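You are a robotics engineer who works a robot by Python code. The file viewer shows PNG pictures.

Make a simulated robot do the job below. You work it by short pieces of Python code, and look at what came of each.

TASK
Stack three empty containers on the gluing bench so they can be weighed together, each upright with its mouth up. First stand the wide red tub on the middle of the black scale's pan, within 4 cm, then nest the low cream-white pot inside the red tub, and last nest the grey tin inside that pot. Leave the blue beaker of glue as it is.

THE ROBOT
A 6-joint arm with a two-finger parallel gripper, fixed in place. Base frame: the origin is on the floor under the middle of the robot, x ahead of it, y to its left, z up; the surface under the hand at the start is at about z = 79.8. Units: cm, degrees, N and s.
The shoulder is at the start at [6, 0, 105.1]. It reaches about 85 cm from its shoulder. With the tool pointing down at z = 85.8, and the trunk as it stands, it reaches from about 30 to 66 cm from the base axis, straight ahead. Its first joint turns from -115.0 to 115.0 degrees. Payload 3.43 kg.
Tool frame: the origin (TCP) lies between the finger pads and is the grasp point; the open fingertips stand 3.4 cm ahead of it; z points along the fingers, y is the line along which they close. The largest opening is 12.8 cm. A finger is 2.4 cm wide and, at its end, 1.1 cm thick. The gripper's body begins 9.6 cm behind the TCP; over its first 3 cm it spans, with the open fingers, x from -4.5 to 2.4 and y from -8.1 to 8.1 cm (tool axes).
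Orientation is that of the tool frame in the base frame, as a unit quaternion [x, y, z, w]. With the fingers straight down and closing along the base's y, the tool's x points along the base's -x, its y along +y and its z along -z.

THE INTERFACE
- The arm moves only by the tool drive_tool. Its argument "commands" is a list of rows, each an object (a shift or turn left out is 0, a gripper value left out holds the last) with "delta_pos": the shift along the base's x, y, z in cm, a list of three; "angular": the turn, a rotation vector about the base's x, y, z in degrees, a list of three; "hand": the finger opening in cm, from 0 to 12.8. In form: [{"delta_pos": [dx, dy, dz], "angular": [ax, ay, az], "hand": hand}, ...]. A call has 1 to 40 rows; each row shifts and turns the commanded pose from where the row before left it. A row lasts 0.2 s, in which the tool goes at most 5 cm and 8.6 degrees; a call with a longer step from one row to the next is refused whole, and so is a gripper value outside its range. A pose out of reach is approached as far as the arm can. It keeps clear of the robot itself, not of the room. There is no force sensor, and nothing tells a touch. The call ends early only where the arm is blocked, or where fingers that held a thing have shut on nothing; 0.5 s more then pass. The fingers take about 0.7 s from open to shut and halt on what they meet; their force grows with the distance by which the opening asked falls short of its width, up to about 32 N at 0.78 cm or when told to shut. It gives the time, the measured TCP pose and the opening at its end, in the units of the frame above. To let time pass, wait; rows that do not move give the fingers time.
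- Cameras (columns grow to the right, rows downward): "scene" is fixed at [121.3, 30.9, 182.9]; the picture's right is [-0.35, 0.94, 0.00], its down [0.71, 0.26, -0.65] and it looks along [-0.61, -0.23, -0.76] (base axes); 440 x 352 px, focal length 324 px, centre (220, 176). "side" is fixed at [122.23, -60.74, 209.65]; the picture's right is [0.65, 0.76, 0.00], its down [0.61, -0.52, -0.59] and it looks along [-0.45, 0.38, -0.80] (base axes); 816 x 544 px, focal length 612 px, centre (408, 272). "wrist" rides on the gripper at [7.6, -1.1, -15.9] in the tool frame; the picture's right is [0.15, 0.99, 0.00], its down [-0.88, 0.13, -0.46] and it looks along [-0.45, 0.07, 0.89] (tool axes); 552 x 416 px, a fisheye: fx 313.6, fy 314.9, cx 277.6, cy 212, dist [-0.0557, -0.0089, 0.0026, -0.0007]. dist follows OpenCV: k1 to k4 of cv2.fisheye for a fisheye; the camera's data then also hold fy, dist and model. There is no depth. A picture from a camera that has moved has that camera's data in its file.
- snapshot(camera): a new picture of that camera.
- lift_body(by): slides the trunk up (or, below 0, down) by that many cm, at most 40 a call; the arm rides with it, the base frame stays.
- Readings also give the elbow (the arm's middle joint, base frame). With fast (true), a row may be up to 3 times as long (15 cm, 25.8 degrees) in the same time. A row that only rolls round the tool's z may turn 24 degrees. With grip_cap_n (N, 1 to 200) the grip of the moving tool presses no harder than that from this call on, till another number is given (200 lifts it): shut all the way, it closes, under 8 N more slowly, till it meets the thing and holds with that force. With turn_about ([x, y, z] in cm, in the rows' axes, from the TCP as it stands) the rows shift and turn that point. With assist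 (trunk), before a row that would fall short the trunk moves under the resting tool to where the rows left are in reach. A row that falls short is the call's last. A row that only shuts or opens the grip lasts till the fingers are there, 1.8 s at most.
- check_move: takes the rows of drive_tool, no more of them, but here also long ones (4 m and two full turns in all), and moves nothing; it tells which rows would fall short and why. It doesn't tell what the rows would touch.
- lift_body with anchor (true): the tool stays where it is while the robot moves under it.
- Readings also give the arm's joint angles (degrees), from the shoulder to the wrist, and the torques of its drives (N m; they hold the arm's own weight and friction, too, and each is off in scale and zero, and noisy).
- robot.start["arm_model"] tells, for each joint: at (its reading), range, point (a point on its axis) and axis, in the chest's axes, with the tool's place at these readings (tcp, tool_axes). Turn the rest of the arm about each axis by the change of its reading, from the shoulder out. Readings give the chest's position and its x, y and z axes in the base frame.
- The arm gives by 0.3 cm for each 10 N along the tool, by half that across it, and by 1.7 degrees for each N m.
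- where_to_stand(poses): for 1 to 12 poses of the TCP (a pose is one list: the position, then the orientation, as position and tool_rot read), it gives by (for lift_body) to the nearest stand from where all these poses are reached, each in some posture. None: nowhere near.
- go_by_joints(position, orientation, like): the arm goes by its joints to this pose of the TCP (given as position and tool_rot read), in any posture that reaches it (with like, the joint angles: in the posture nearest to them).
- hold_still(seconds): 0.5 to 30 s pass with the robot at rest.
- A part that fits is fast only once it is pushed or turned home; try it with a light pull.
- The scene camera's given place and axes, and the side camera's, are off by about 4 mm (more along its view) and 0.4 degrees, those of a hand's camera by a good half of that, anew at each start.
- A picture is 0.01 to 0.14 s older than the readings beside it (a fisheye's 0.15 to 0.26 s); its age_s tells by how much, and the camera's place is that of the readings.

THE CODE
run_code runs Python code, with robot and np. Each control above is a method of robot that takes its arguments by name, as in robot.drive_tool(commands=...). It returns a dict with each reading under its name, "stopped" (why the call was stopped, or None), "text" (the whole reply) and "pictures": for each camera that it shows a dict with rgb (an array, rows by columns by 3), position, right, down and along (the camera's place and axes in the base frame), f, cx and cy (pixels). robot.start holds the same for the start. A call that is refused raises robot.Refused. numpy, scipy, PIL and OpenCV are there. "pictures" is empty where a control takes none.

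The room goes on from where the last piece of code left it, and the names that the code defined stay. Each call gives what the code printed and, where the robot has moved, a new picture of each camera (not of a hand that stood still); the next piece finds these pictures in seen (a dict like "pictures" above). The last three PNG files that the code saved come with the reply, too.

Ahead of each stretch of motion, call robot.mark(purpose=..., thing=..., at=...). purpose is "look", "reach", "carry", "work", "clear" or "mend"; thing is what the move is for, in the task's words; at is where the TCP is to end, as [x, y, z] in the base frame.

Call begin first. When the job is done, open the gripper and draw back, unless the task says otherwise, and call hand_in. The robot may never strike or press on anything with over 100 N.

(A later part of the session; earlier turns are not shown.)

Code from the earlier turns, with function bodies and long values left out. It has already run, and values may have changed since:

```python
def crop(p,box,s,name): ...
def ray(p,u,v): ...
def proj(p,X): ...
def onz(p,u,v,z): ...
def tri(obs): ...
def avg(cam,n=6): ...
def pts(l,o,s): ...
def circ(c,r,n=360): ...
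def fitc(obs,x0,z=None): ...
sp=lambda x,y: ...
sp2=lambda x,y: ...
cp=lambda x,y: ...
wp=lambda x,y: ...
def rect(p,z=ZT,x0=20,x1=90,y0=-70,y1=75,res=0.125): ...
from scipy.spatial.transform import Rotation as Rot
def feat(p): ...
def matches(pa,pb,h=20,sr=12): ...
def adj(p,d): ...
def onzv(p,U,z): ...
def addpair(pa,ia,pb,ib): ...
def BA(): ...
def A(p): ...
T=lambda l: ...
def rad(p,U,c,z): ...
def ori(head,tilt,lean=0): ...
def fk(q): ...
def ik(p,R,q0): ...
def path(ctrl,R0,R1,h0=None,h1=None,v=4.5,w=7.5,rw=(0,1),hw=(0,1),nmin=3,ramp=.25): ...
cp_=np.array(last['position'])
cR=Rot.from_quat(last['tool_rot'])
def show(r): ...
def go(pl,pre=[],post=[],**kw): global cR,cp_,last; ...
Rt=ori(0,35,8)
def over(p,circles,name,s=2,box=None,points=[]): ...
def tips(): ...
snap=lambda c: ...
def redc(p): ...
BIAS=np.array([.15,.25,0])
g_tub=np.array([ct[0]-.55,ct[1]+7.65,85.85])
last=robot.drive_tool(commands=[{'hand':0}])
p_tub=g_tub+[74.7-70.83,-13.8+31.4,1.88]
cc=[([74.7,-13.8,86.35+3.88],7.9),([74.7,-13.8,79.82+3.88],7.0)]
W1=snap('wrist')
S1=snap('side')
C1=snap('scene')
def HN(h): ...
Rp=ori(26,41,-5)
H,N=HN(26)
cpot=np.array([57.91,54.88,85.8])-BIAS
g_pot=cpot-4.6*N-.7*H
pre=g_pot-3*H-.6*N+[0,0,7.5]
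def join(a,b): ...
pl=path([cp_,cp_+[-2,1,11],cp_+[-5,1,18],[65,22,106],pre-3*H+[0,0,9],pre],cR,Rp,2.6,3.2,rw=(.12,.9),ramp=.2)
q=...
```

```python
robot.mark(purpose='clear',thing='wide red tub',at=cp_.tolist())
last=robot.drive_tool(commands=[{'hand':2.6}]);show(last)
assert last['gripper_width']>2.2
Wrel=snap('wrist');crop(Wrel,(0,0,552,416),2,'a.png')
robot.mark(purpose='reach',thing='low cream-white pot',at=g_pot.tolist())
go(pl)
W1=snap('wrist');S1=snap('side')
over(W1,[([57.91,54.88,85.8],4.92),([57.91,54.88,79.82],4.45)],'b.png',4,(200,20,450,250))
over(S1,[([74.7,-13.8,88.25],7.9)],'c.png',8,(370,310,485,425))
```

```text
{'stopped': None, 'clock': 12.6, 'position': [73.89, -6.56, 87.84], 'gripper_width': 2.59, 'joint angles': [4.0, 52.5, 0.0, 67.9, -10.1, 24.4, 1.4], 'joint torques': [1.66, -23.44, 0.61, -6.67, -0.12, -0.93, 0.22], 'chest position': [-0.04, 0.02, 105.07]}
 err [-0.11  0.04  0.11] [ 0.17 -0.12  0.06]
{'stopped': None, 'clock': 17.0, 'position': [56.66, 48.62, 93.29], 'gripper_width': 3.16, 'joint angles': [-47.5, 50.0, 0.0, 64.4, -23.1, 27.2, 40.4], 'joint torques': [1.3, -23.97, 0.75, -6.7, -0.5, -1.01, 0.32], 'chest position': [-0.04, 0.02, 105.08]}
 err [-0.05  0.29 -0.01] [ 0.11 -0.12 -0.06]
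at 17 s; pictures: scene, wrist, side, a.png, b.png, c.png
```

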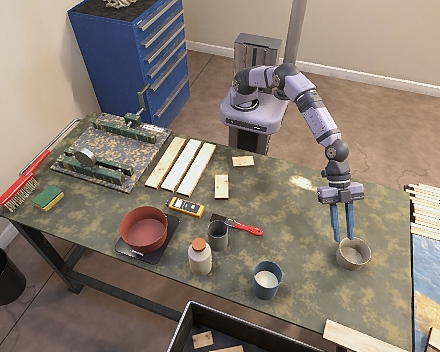

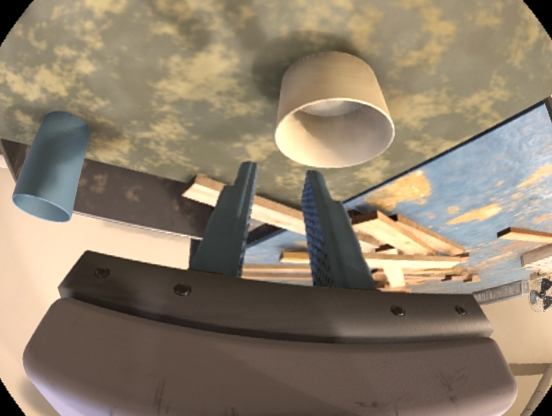

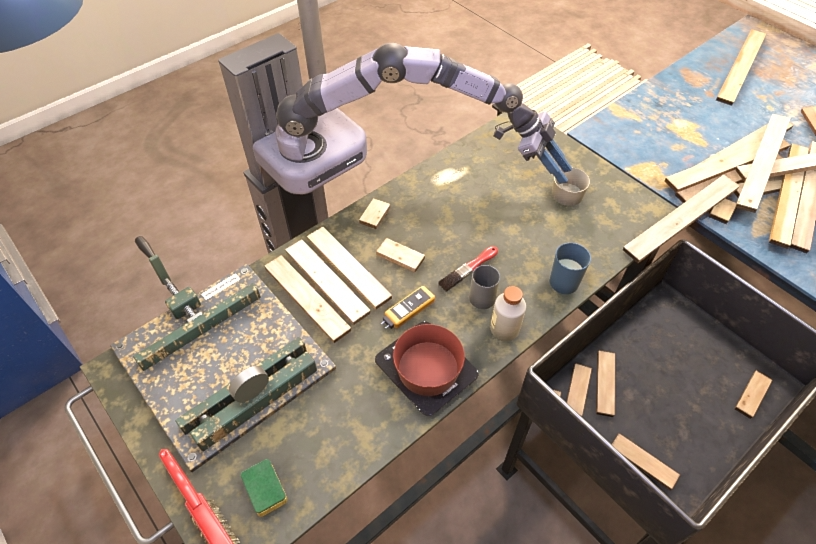

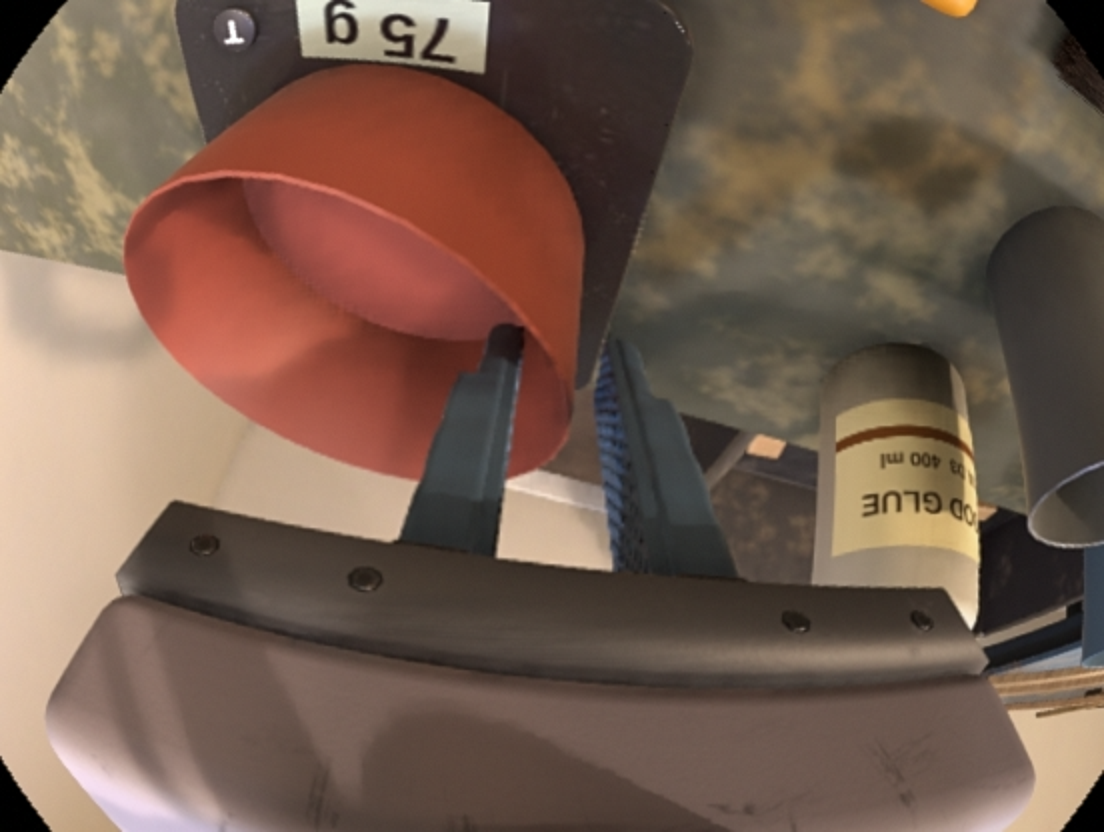

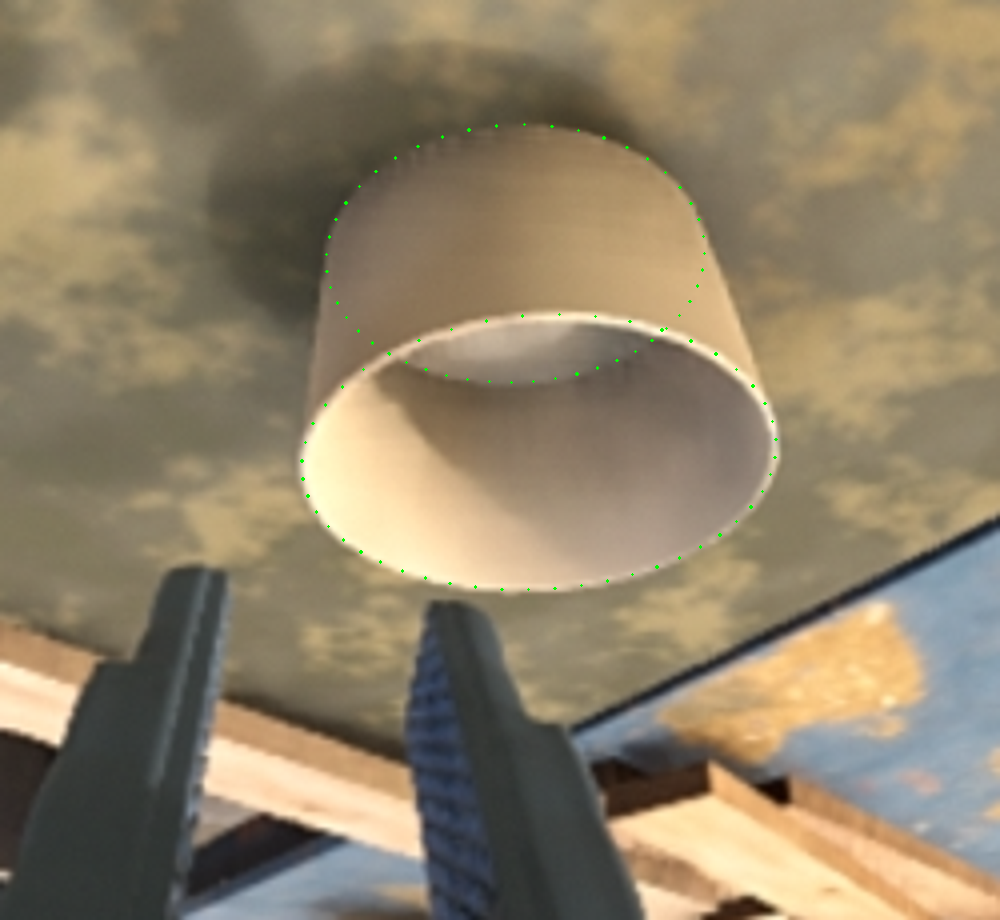

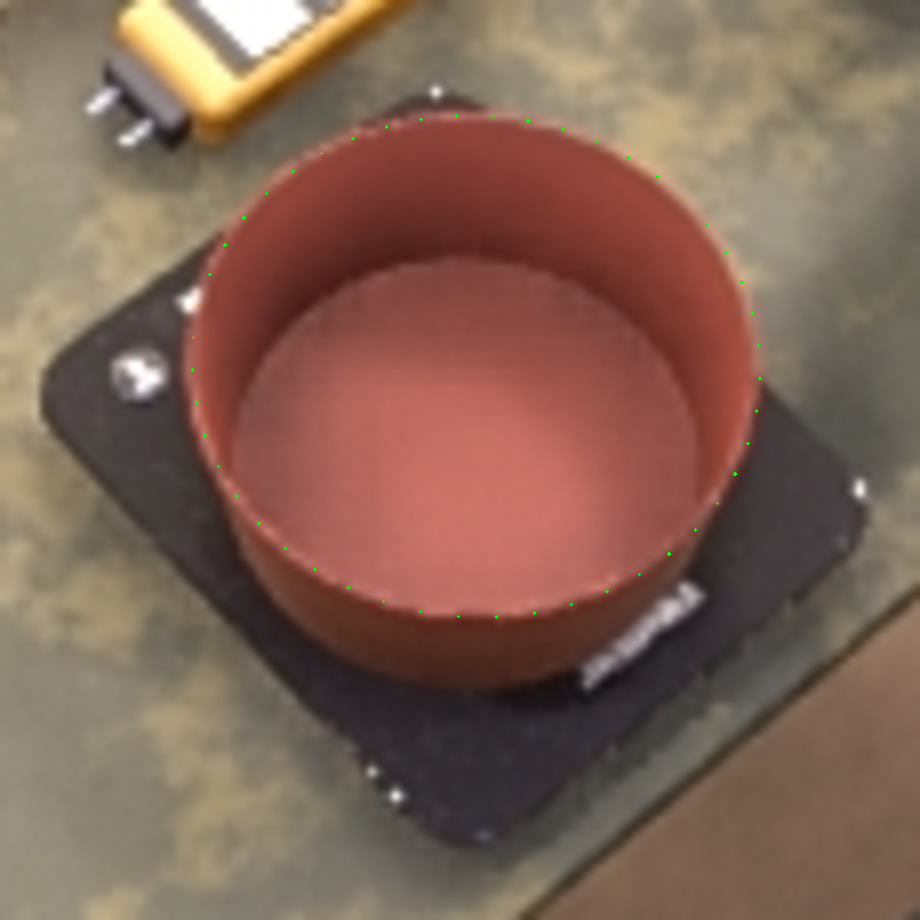

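```python
go(path([cp_,g_pot],cR,Rp,v=2.2))
```

```text
{'stopped': None, 'clock': 18.5, 'position': [59.06, 50.28, 85.94], 'gripper_width': 3.16, 'joint angles': [-46.9, 63.9, 0.0, 52.3, -23.9, 25.2, 41.0], 'joint torques': [0.8, -26.01, 0.78, -6.44, -0.47, -1.02, 0.31], 'chest position': [-0.04, 0.02, 105.08]}
 err [-0.09  0.09  0.14] [ 0.21 -0.1  -0.02]
at 18 s; pictures: scene, wrist, side
```

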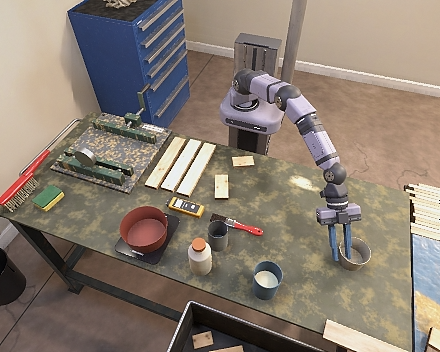

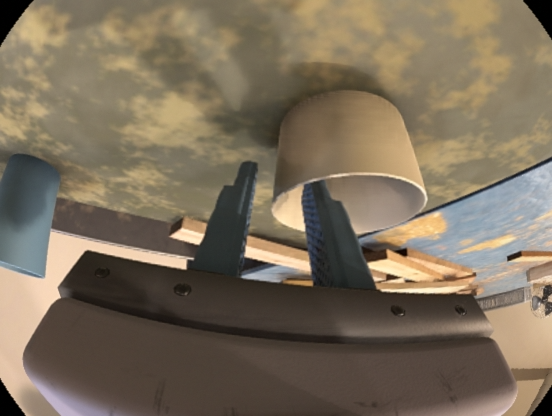

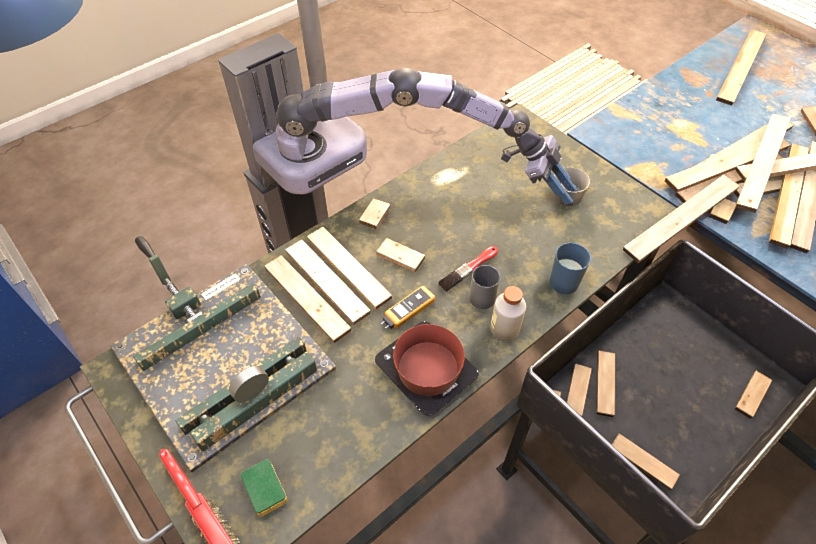

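```python
last=robot.drive_tool(commands=[{'hand':0}]);show(last)
W1=snap('wrist')
over(W1,[([57.91,54.88,85.8],4.92),([57.91,54.88,79.82],4.45)],'b.png',4,(200,60,450,270))
hp=-11;Rp2=ori(hp,41,-5);H2,N2=HN(hp)
ctub=np.array([74.63,-13.85,0])-BIAS
cpot2=ctub+0.9*N2+.3*H2+[0,0,85.8+1.88+.25]
p_pot=cpot2-4.6*N2-.7*H2
pre=p_pot+[0,0,8.5]
pl=path([cp_,cp_+[-1,-1,14],[58,40,106],[62,8,105],pre+[-1,0,11],pre],cR,Rp2,rw=(.08,.9),ramp=.2,v=4.3)
print(len(pl[0]),robot.check_move(commands=pl[0])['text'])
q=last['joint angles']
off=Rp.inv().apply(cpot-g_pot)
for i in range(0,len(pl[1]),1):
    q,e=ik(pl[1][i],pl[2][i],q);print(pl[1][i].round(1),'pot bottom',(pl[1][i]+pl[2][i].apply(off)-[0,0,6]).round(1),q.round(0),round(e,2))
```

```text
{'stopped': None, 'clock': 19.0, 'position': [59.06, 50.29, 85.93], 'gripper_width': 0.8, 'joint angles': [-46.9, 63.9, 0.0, 52.4, -24.0, 25.2, 41.1], 'joint torques': [1.16, -25.72, 0.64, -6.76, -0.32, -0.9, 0.31], 'chest position': [-0.03, 0.02, 105.08]}
 err [-0.09  0.1   0.13] [ 0.21 -0.1  -0.02]
24 every row is in reach
[59.1 50.2 85.8] pot bottom [57.8 54.6 79.8] [-47.  64.   0.  52. -23.  25.  40.] 0.0
[59.1 50.2 86.3] pot bottom [57.7 54.6 80.3] [-47.  63.   0.  52. -23.  26.  40.] 0.0
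[59.  50.  87.6] pot bottom [57.6 54.4 81.6] [-47.  62.   0.  53. -22.  27.  39.] 0.0
[58.9 49.5 89.8] pot bottom [57.5 54.  83.8] [-46.  59.   0.  55. -21.  28.  38.] 0.0
[58.7 48.4 92.7] pot bottom [57.4 52.9 86.7] [-46.  54.   0.  58. -20.  29.  36.] 0.0
[58.7 46.  95.9] pot bottom [57.5 50.5 89.9] [-45.  48.   0.  63. -21.  30.  37.] 0.0
[58.9 42.7 98.5] pot bottom [57.9 47.2 92.5] [-43.  42.   0.  69. -21.  31.  38.] 0.0
[ 59.2  38.8 100.3] pot bottom [58.4 43.4 94.3] [-40.  36.   0.  75. -21.  30.  37.] 0.0
[ 59.7  34.8 101.6] pot bottom [59.1 39.4 95.6] [-37.  31.   0.  81. -20.  29.  36.] 0.0
[ 60.3  30.7 102.6] pot bottom [59.9 35.3 96.6] [-33.  28.   0.  85. -18.  28.  34.] 0.0
[ 61.   26.6 103.3] pot bottom [60.8 31.2 97.3] [-29.  24.   0.  88. -16.  28.  31.] 0.0
[ 61.8  22.4 103.9] pot bottom [61.7 27.1 97.9] [-24.  22.   0.  91. -14.  27.  27.] 0.0
[ 62.6  18.2 104.2] pot bottom [62.7 22.9 98.2] [-20.  21.   0.  92. -11.  27.  22.] 0.0
[ 63.5  14.1 104.5] pot bottom [63.8 18.7 98.5] [-15.  20.   0.  93.  -7.  26.  18.] 0.0
[ 64.4   9.9 104.6] pot bottom [64.9 14.6 98.6] [-10.  20.   0.  93.  -3.  26.  12.] 0.0
[ 65.4   5.8 104.6] pot bottom [66.1 10.4 98.6] [-6. 21.  0. 91.  0. 27.  7.] 0.0
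[ 66.5   1.7 104.5] pot bottom [67.4  6.2 98.5] [-1. 22.  0. 89.  3. 27.  3.] 0.0
[ 67.7  -2.4 104.2] pot bottom [68.8  2.1 98.2] [ 3. 25.  0. 86.  6. 28. -1.] 0.0
[ 68.9  -6.5 103.7] pot bottom [70.2 -2.  97.7] [ 7. 28.  0. 82.  8. 29. -4.] 0.0
[ 70.2 -10.4 102.9] pot bottom [71.7 -6.  96.9] [11. 32.  0. 77. 10. 30. -6.] 0.0
[ 71.5 -13.9 101.6] pot bottom [73.1 -9.5 95.6] [14. 37.  0. 71. 11. 31. -9.] 0.0
[ 72.5 -16.3  99.9] pot bottom [ 74.1 -11.9  93.9] [ 16.  42.   0.  67.  14.  32. -13.] 0.0
[ 73.1 -17.4  98.1] pot bottom [ 74.7 -13.   92.1] [ 17.  45.   0.  65.  16.  31. -15.] 0.0
[ 73.3 -17.6  96.8] pot bottom [ 74.9 -13.3  90.8] [ 18.  46.   0.  65.  16.  30. -16.] 0.0
[ 73.4 -17.7  96.4] pot bottom [ 74.9 -13.3  90.4] [ 18.  46.   0.  65.  17.  29. -16.] 0.0
at 19 s; pictures: scene, wrist, side, b.png
```

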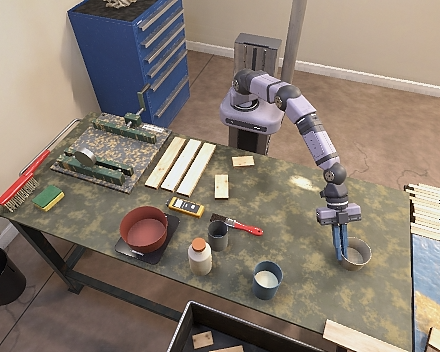

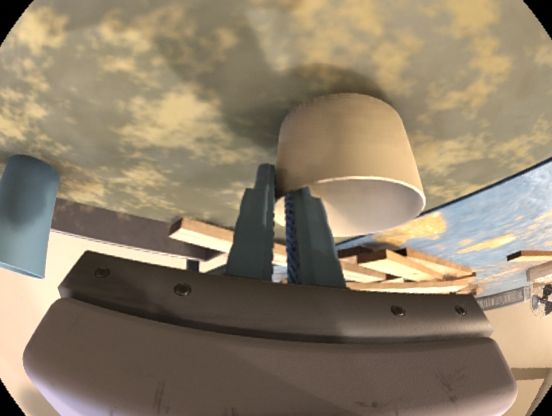

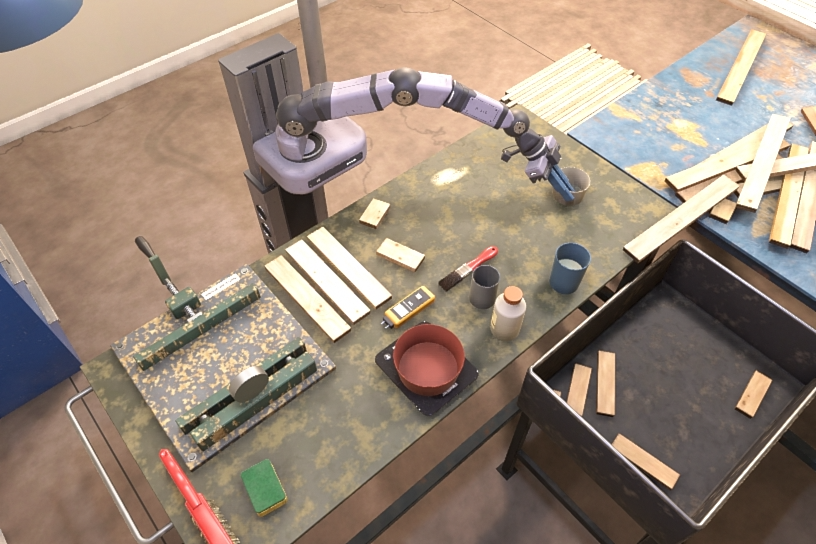

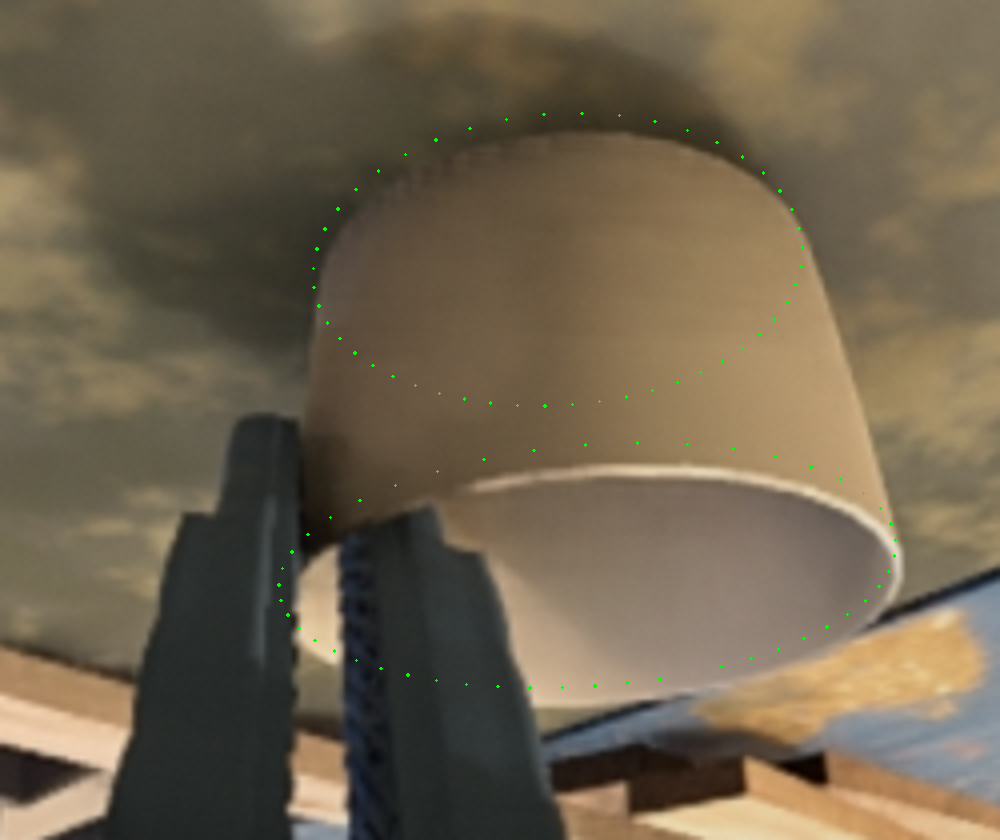

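```python
p_pot=cpot2-4.7*N2-1.2*H2
pre=p_pot+[0,0,8.5]
robot.mark(purpose='carry',thing='low cream-white pot',at=p_pot.tolist())
pl=path([cp_,cp_+[-1,-1,14],[58,40,103],[62,8,102],pre+[-1,0,10],pre],cR,Rp2,rw=(.08,.9),ramp=.2,v=4.3)
go(pl)
W1=snap('wrist');S1=snap('side');C1=snap('scene')
c=cpot2+BIAS+[0,0,8.5]
cc=[(c,4.92),(c-[0,0,6],4.45),([74.63,-13.85,88.25],7.9)]
over(W1,cc,'a.png',4,(190,0,460,260));over(S1,cc,'b.png',8,(370,290,485,425));over(C1,cc,'c.png',10,(105,180,190,270))
```

```text
{'stopped': None, 'clock': 24.3, 'position': [72.8, -17.61, 96.49], 'gripper_width': 0.8, 'joint angles': [17.8, 45.0, 0.0, 67.5, 17.9, 28.1, -17.8], 'joint torques': [1.62, -23.75, 0.96, -6.71, 0.31, -1.05, 0.24], 'chest position': [-0.03, 0.02, 105.08]}
 err [-0.07  0.05  0.06] [ 0.05 -0.1   0.13]
at 24 s; pictures: scene, wrist, side, a.png, b.png, c.png
```

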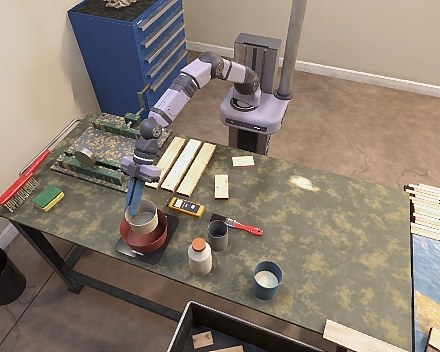

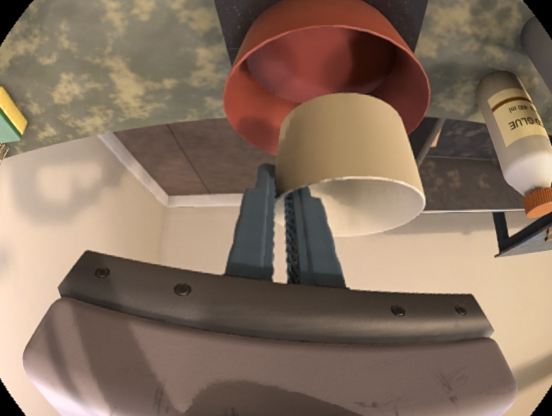

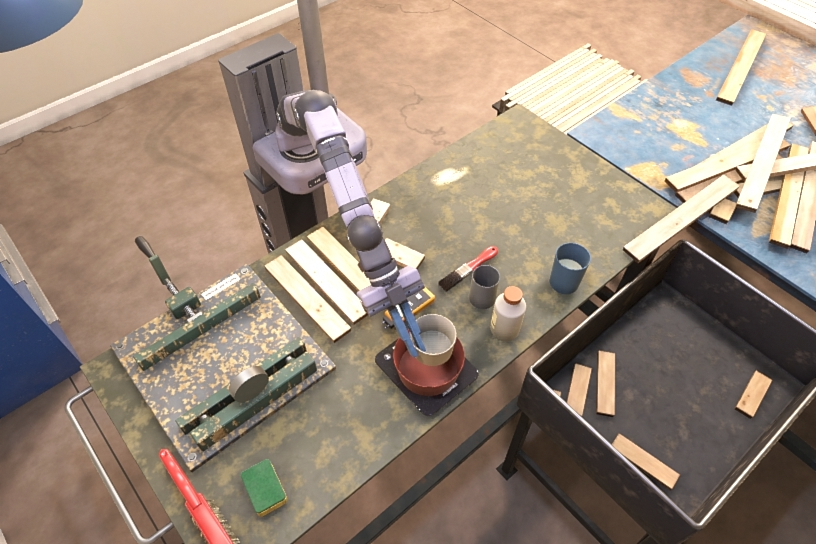

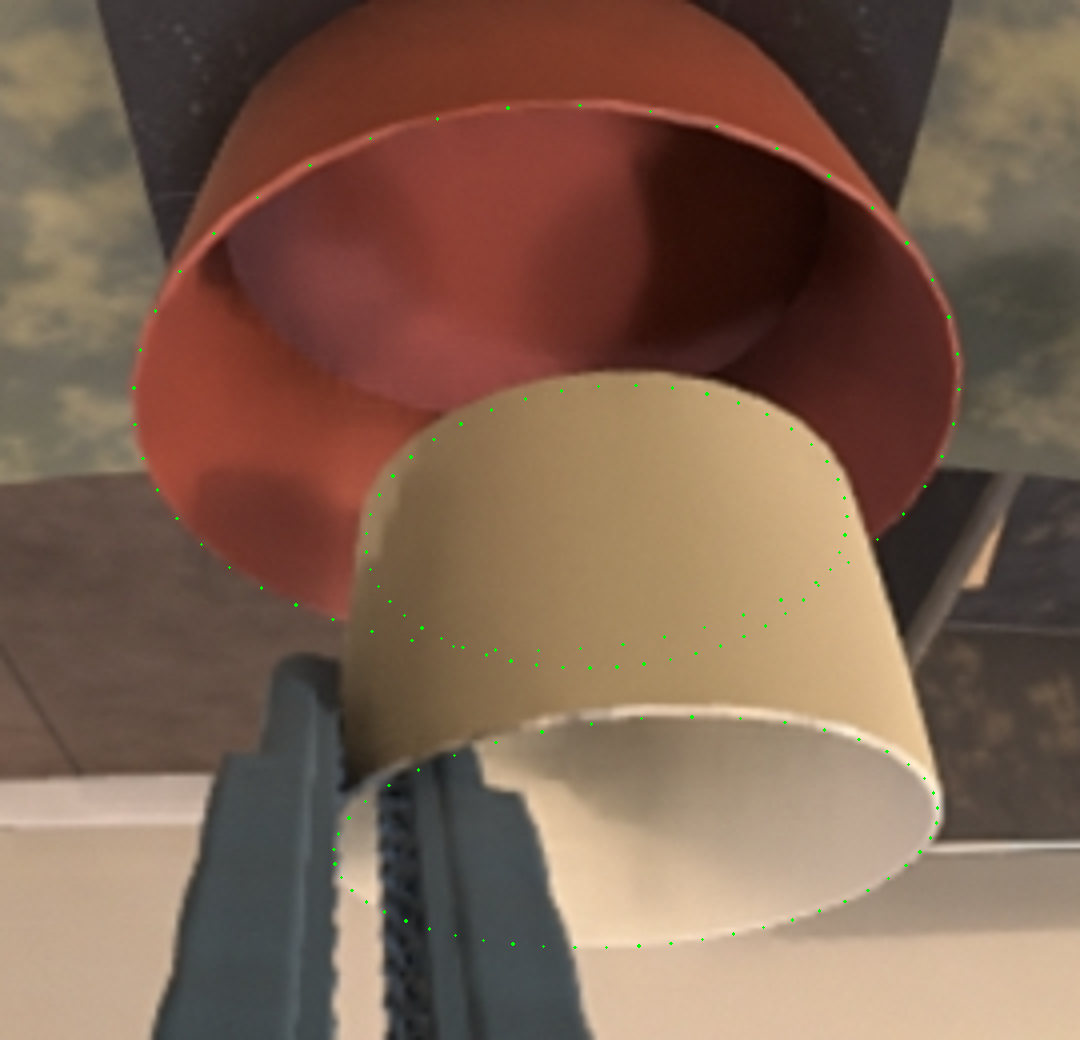

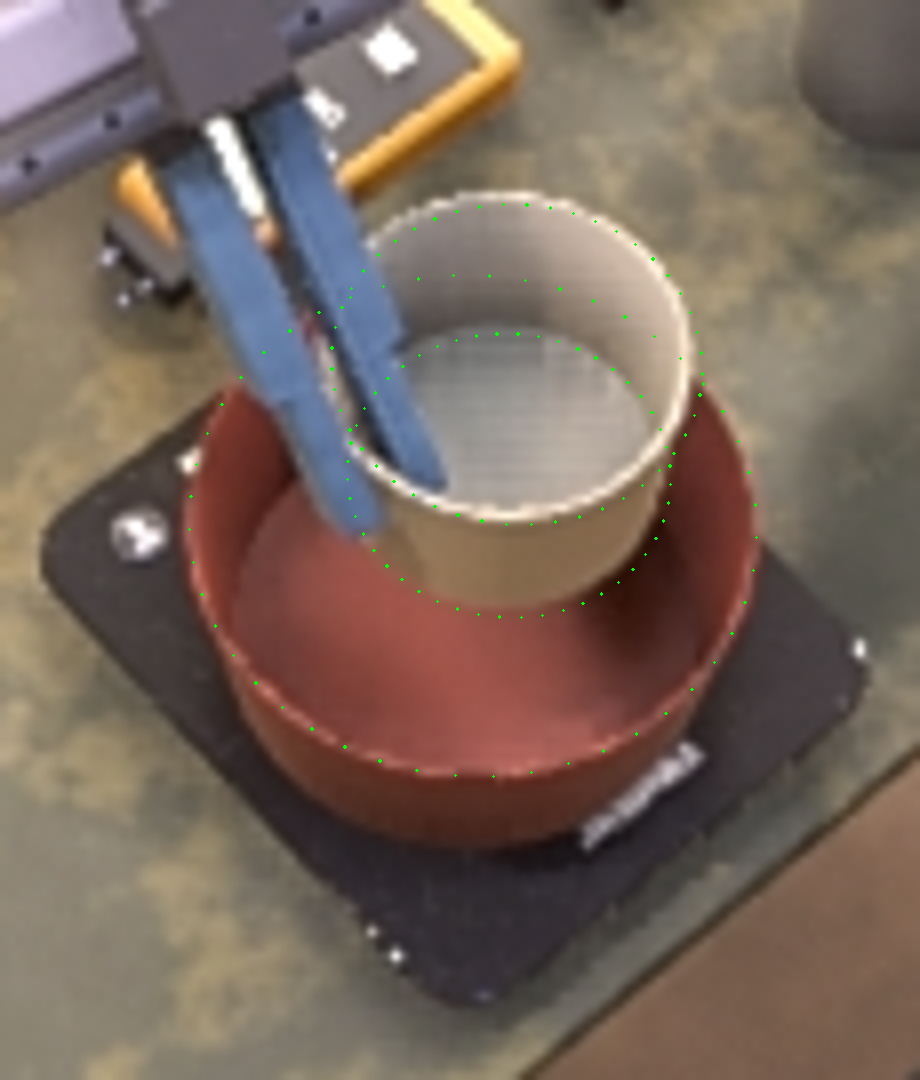

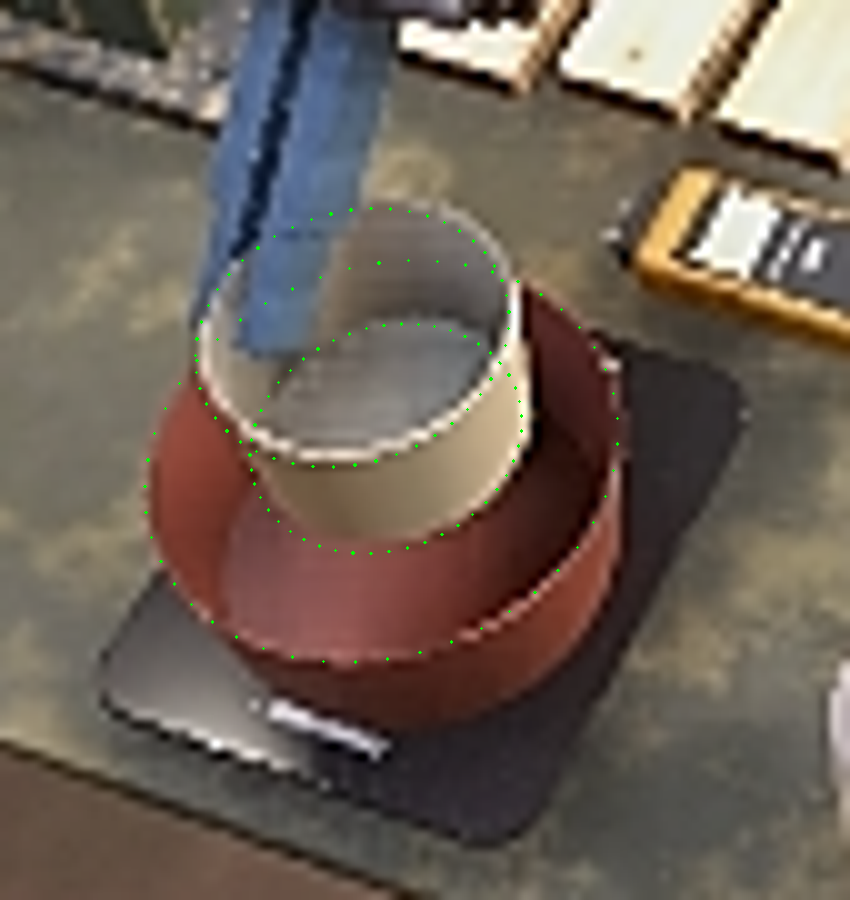

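```python
p_pot=p_pot+.25*H2
go(path([cp_,p_pot],cR,Rp2,v=1.8,ramp=.4))
crop(snap('wrist'),(130,0,480,290),3,'a.png');crop(snap('side'),(370,290,485,425),8,'b.png')
```

```text
{'stopped': None, 'clock': 26.2, 'position': [73.09, -17.71, 88.01], 'gripper_width': 0.8, 'joint angles': [17.8, 52.5, 0.0, 70.2, 27.1, 18.5, -27.8], 'joint torques': [1.11, -22.63, 0.93, -6.54, 0.02, -0.82, 0.33], 'chest position': [-0.04, 0.02, 105.08]}
 err [-0.03 -0.    0.08] [ 0.05 -0.1   0.13]
at 26 s; pictures: scene, wrist, side, a.png, b.png
```

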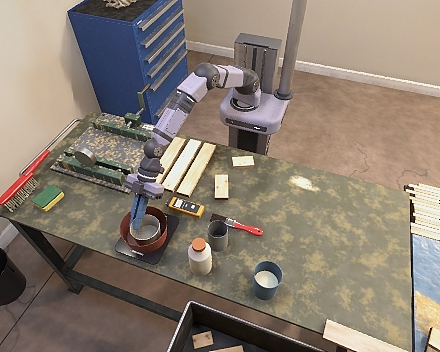

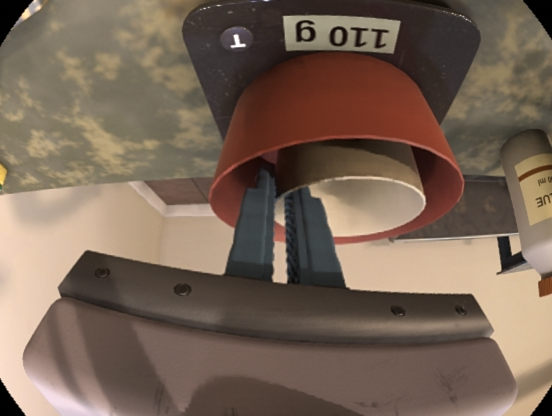

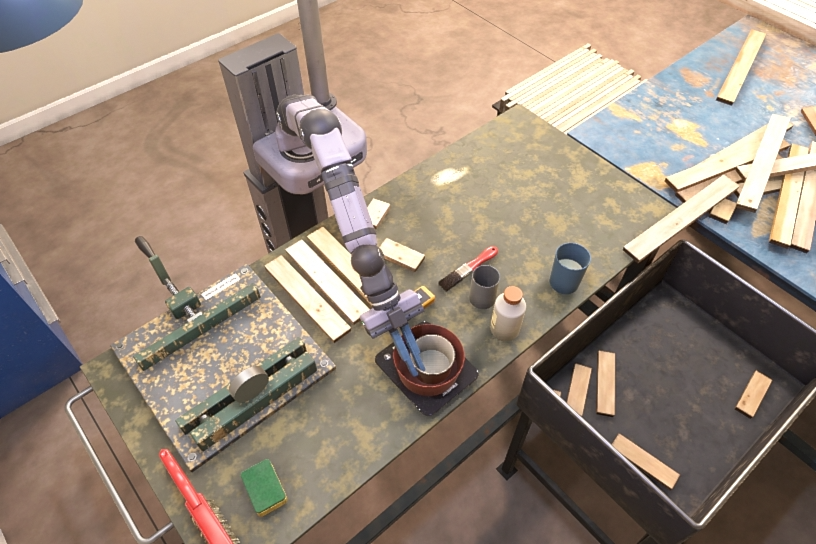

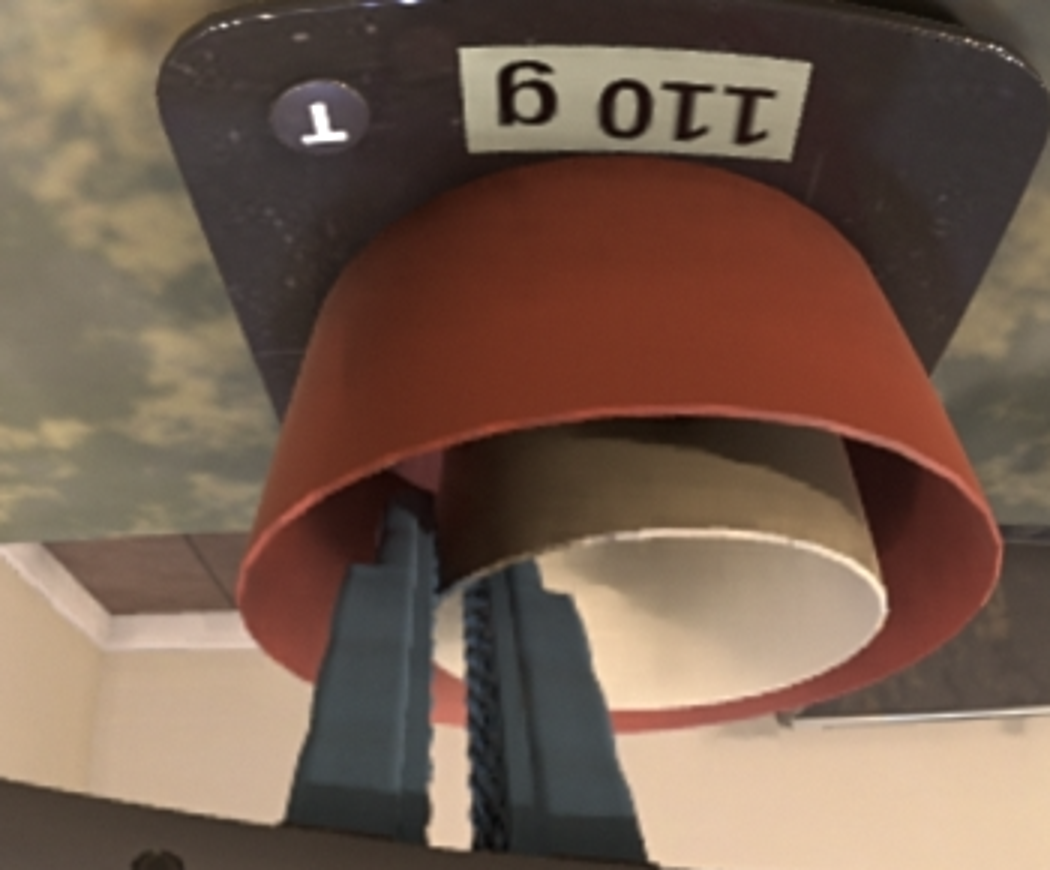

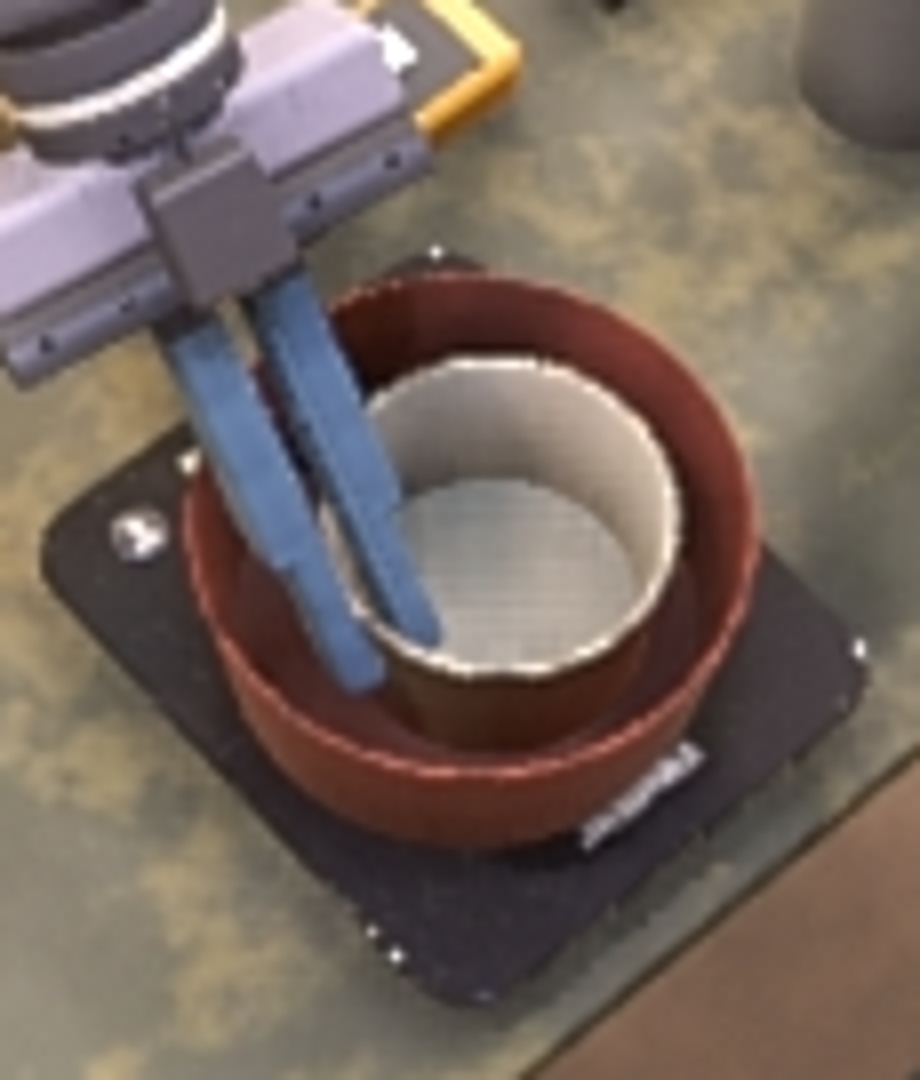

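```python
Rn=ori(0,33)
ctin=np.array([67.81,10.57,89.27])-BIAS
g_tin=ctin+[-1.0,0,.15]
pre=g_tin+[-2.2,0,7]
pl=path([cp_,cp_-1.5*H2-.7*N2+[0,0,8],cp_-2*H2-.7*N2+[0,0,14],pre+[0,-3,6],pre],cR,Rn,2.0,9.6,rw=(.2,.9),hw=(.25,.8),v=4)
ck=robot.check_move(commands=pl[0])['text'];print(ck,pl[1].round(1))
assert 'every row' in ck
robot.mark(purpose='clear',thing='low cream-white pot',at=cp_.tolist())
last=robot.drive_tool(commands=[{'hand':2.0}]);show(last)
assert last['gripper_width']>1.7
crop(snap('wrist'),(130,0,480,290),2,'a.png')
robot.mark(purpose='reach',thing='grey tin',at=g_tin.tolist())
go(pl)
W1=snap('wrist');S1=snap('side')
cc=[([67.81,10.57,89.27],3.28),([67.81,10.57,79.82],3.3),([74.63,-13.85,88.25],7.9),(cpot2+BIAS,4.92)]
over(W1,cc,'b.png',3,(0,0,420,260));over(S1,cc,'c.png',8,(370,310,485,425))
```

```text
every row is in reach [[ 73.1 -17.7  87.9]
 [ 73.  -17.7  88.5]
 [ 72.7 -17.8  90.3]
 [ 72.  -17.4  93.2]
 [ 71.1 -15.5  96.4]
 [ 70.  -12.4  98.4]
 [ 68.9  -8.9  99.6]
 [ 67.9  -5.2 100.1]
 [ 67.   -1.4 100.3]
 [ 66.    2.3 100. ]
 [ 65.2   6.   99.2]
 [ 64.7   8.7  98. ]
 [ 64.5  10.   96.9]
 [ 64.5  10.3  96.4]]
{'stopped': None, 'clock': 26.8, 'position': [73.09, -17.71, 88.01], 'gripper_width': 2.03, 'joint angles': [17.8, 52.5, 0.0, 70.2, 27.1, 18.5, -27.8], 'joint torques': [1.24, -23.78, 0.77, -6.46, 0.13, -0.85, 0.26], 'chest position': [-0.03, 0.02, 105.08]}
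 err [-0.03 -0.    0.08] [ 0.05 -0.1   0.13]
{'stopped': None, 'clock': 29.8, 'position': [64.4, 10.29, 96.51], 'gripper_width': 9.61, 'joint angles': [-13.1, 29.4, 0.0, 89.7, -14.9, 29.3, 24.0], 'joint torques': [1.62, -19.42, 0.41, -6.32, -0.17, -0.85, 0.22], 'chest position': [-0.03, 0.02, 105.08]}
 err [-0.06 -0.03  0.09] [-0.11  0.01 -0.03]
at 30 s; pictures: scene, wrist, side, a.png, b.png, c.png
```

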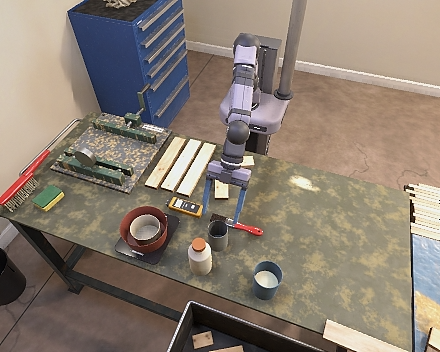

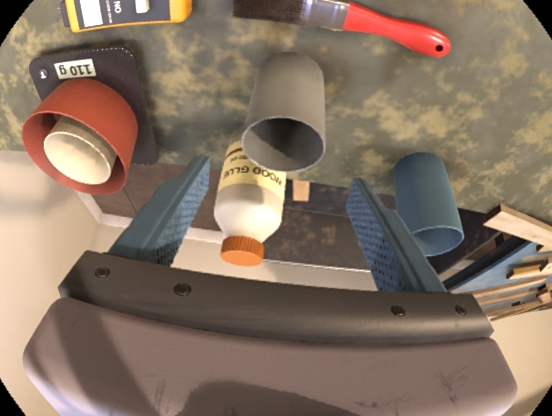

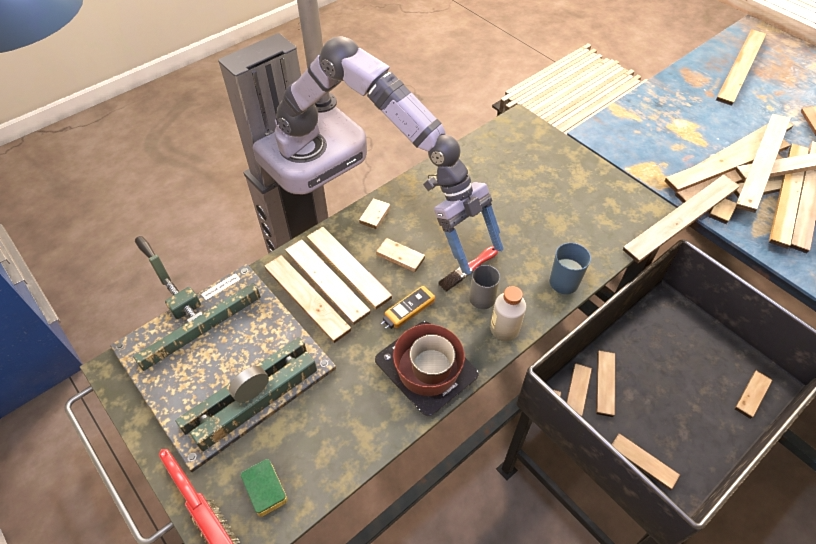

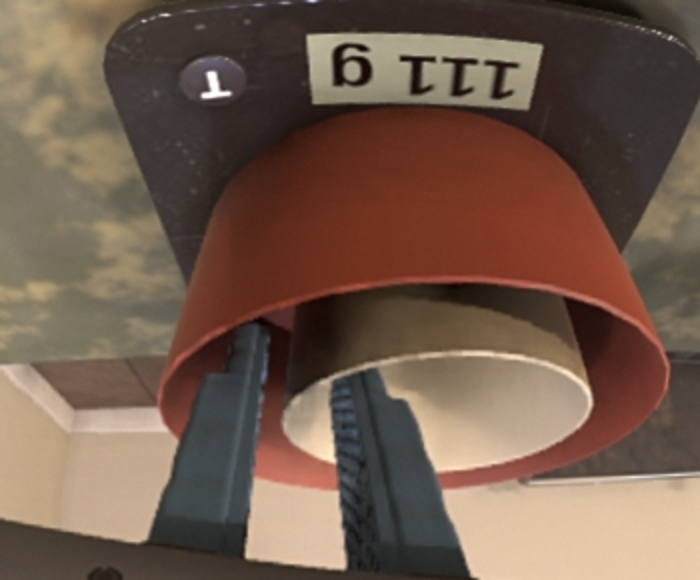

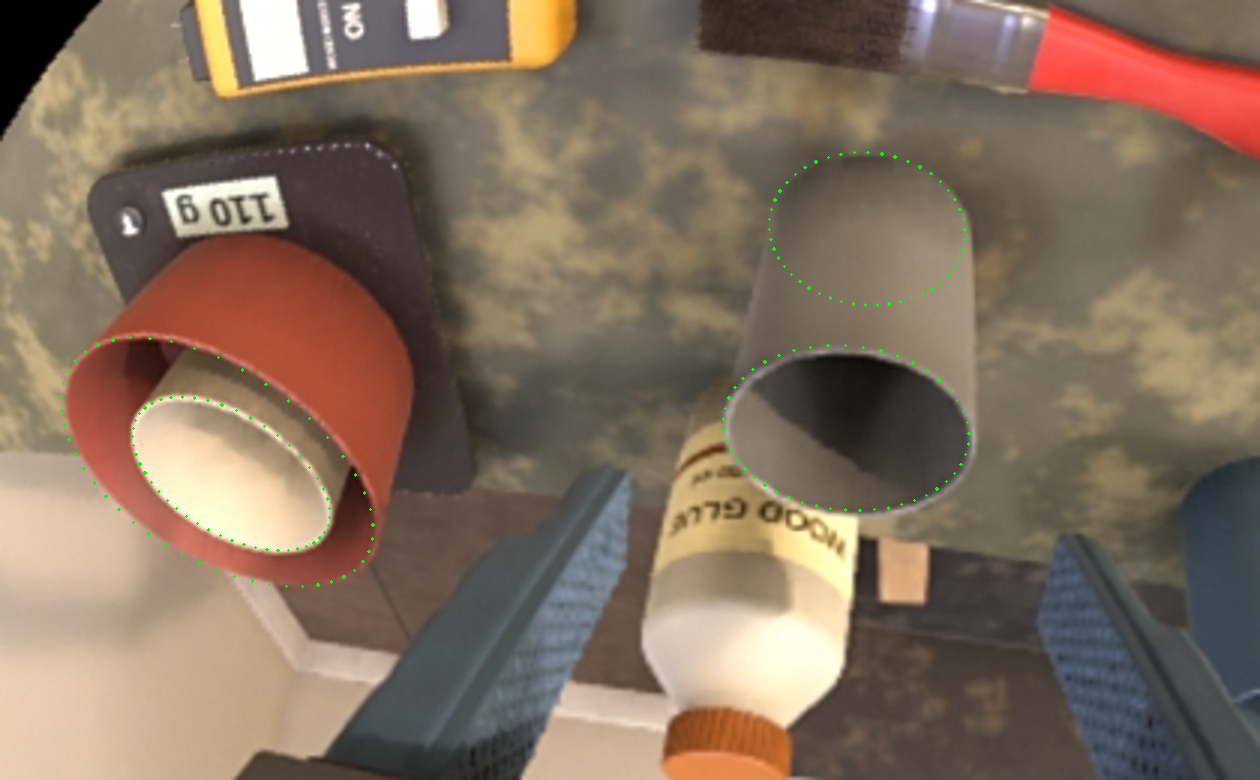

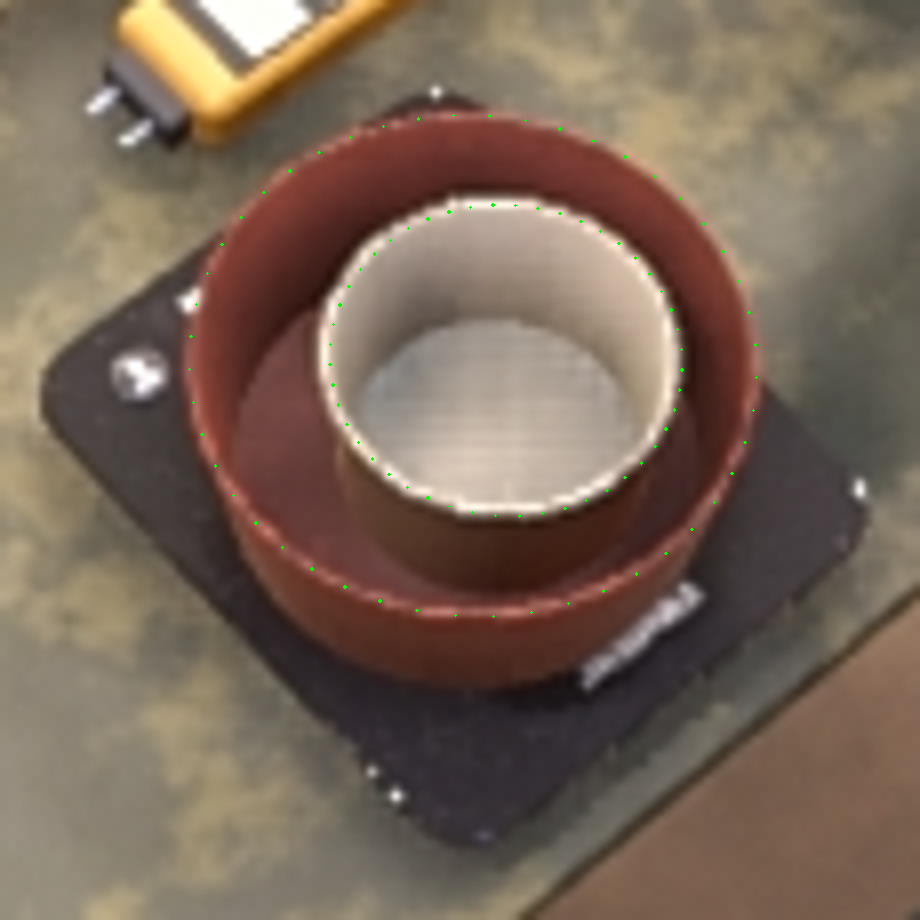

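```python
g_tin=g_tin+[.15,.1,0]
go(path([cp_,g_tin],cR,Rn,v=2.2))
```

```text
{'stopped': None, 'clock': 31.2, 'position': [66.74, 10.45, 89.62], 'gripper_width': 9.61, 'joint angles': [-12.6, 39.7, 0.0, 86.6, -18.5, 22.2, 27.8], 'joint torques': [1.07, -21.11, 0.57, -6.15, -0.35, -0.88, 0.31], 'chest position': [-0.03, 0.02, 105.08]}
 err [-0.07  0.03  0.2 ] [-0.11  0.01 -0.03]
at 31 s; pictures: scene, wrist, side
```

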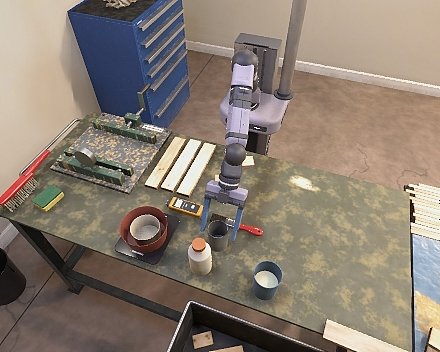

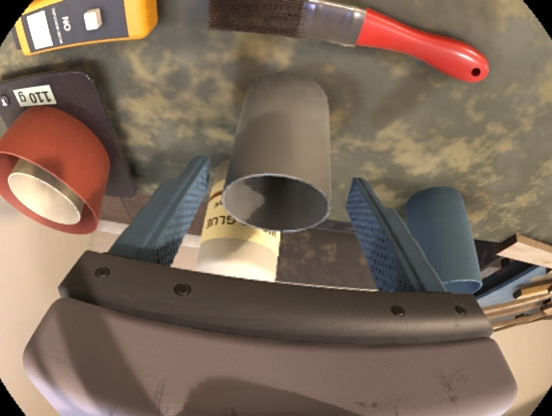

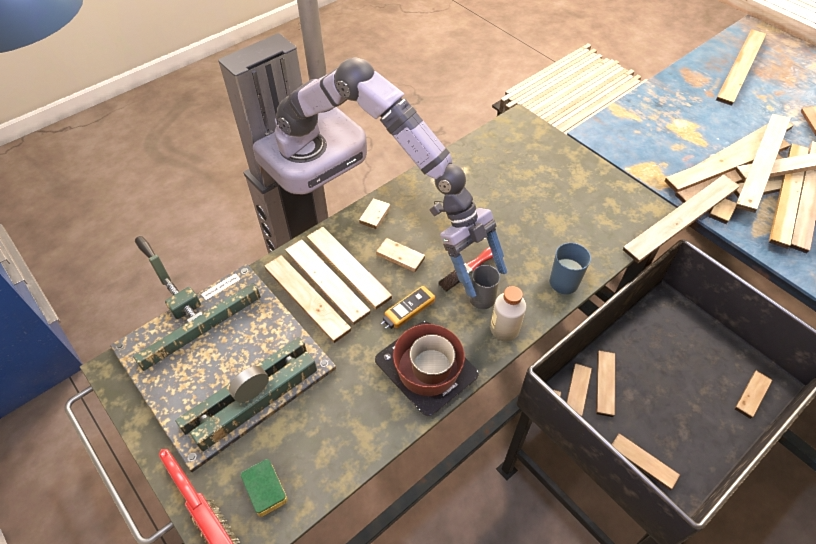

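```python
last=robot.drive_tool(commands=[{'hand':0}],grip_cap_n=16);show(last)
W1=snap('wrist')
over(W1,[([67.95,10.67,89.27],3.28),([67.95,10.67,79.82],3.3)],'a.png',4,(170,50,390,280))
cp2=cpot2+BIAS+[-.08,-.04,0]
p_tin=g_tin+[cp2[0]-67.95,cp2[1]-10.67,1.88+.5]
pre=p_tin+[0,0,8.2]
pl=path([cp_,cp_+[-.5,0,13],[65,8,107],[70,-8,104],pre+[0,0,5],pre],cR,Rn,v=3.6)
print(p_tin,pl[1].round(1),robot.check_move(commands=pl[0])['text'])
```

```text
{'stopped': None, 'clock': 32.8, 'position': [66.73, 10.44, 89.64], 'gripper_width': 6.71, 'joint angles': [-12.6, 39.6, 0.0, 86.7, -18.5, 22.1, 27.8], 'joint torques': [1.26, -20.9, 0.89, -5.95, -0.22, -0.87, 0.26], 'chest position': [-0.03, 0.02, 105.08]}
 err [-0.08  0.02  0.22] [ 0.   -0.24  0.  ]
[ 73.87621625 -13.31377823  91.8       ] [[ 66.8  10.4  89.4]
 [ 66.8  10.4  89.9]
 [ 66.7  10.4  91.5]
 [ 66.6  10.2  94. ]
 [ 66.5   9.6  97.4]
 [ 66.5   8.  100.5]
 [ 66.9   5.3 102.7]
 [ 67.7   2.  103.9]
 [ 68.7  -1.4 104.3]
 [ 69.9  -4.7 104.4]
 [ 71.2  -8.  104. ]
 [ 72.6 -11.  103.2]
 [ 73.6 -12.8 101.9]
 [ 73.9 -13.3 100.5]
 [ 73.9 -13.3 100. ]] every row is in reach
at 33 s; pictures: scene, wrist, side, a.png
```

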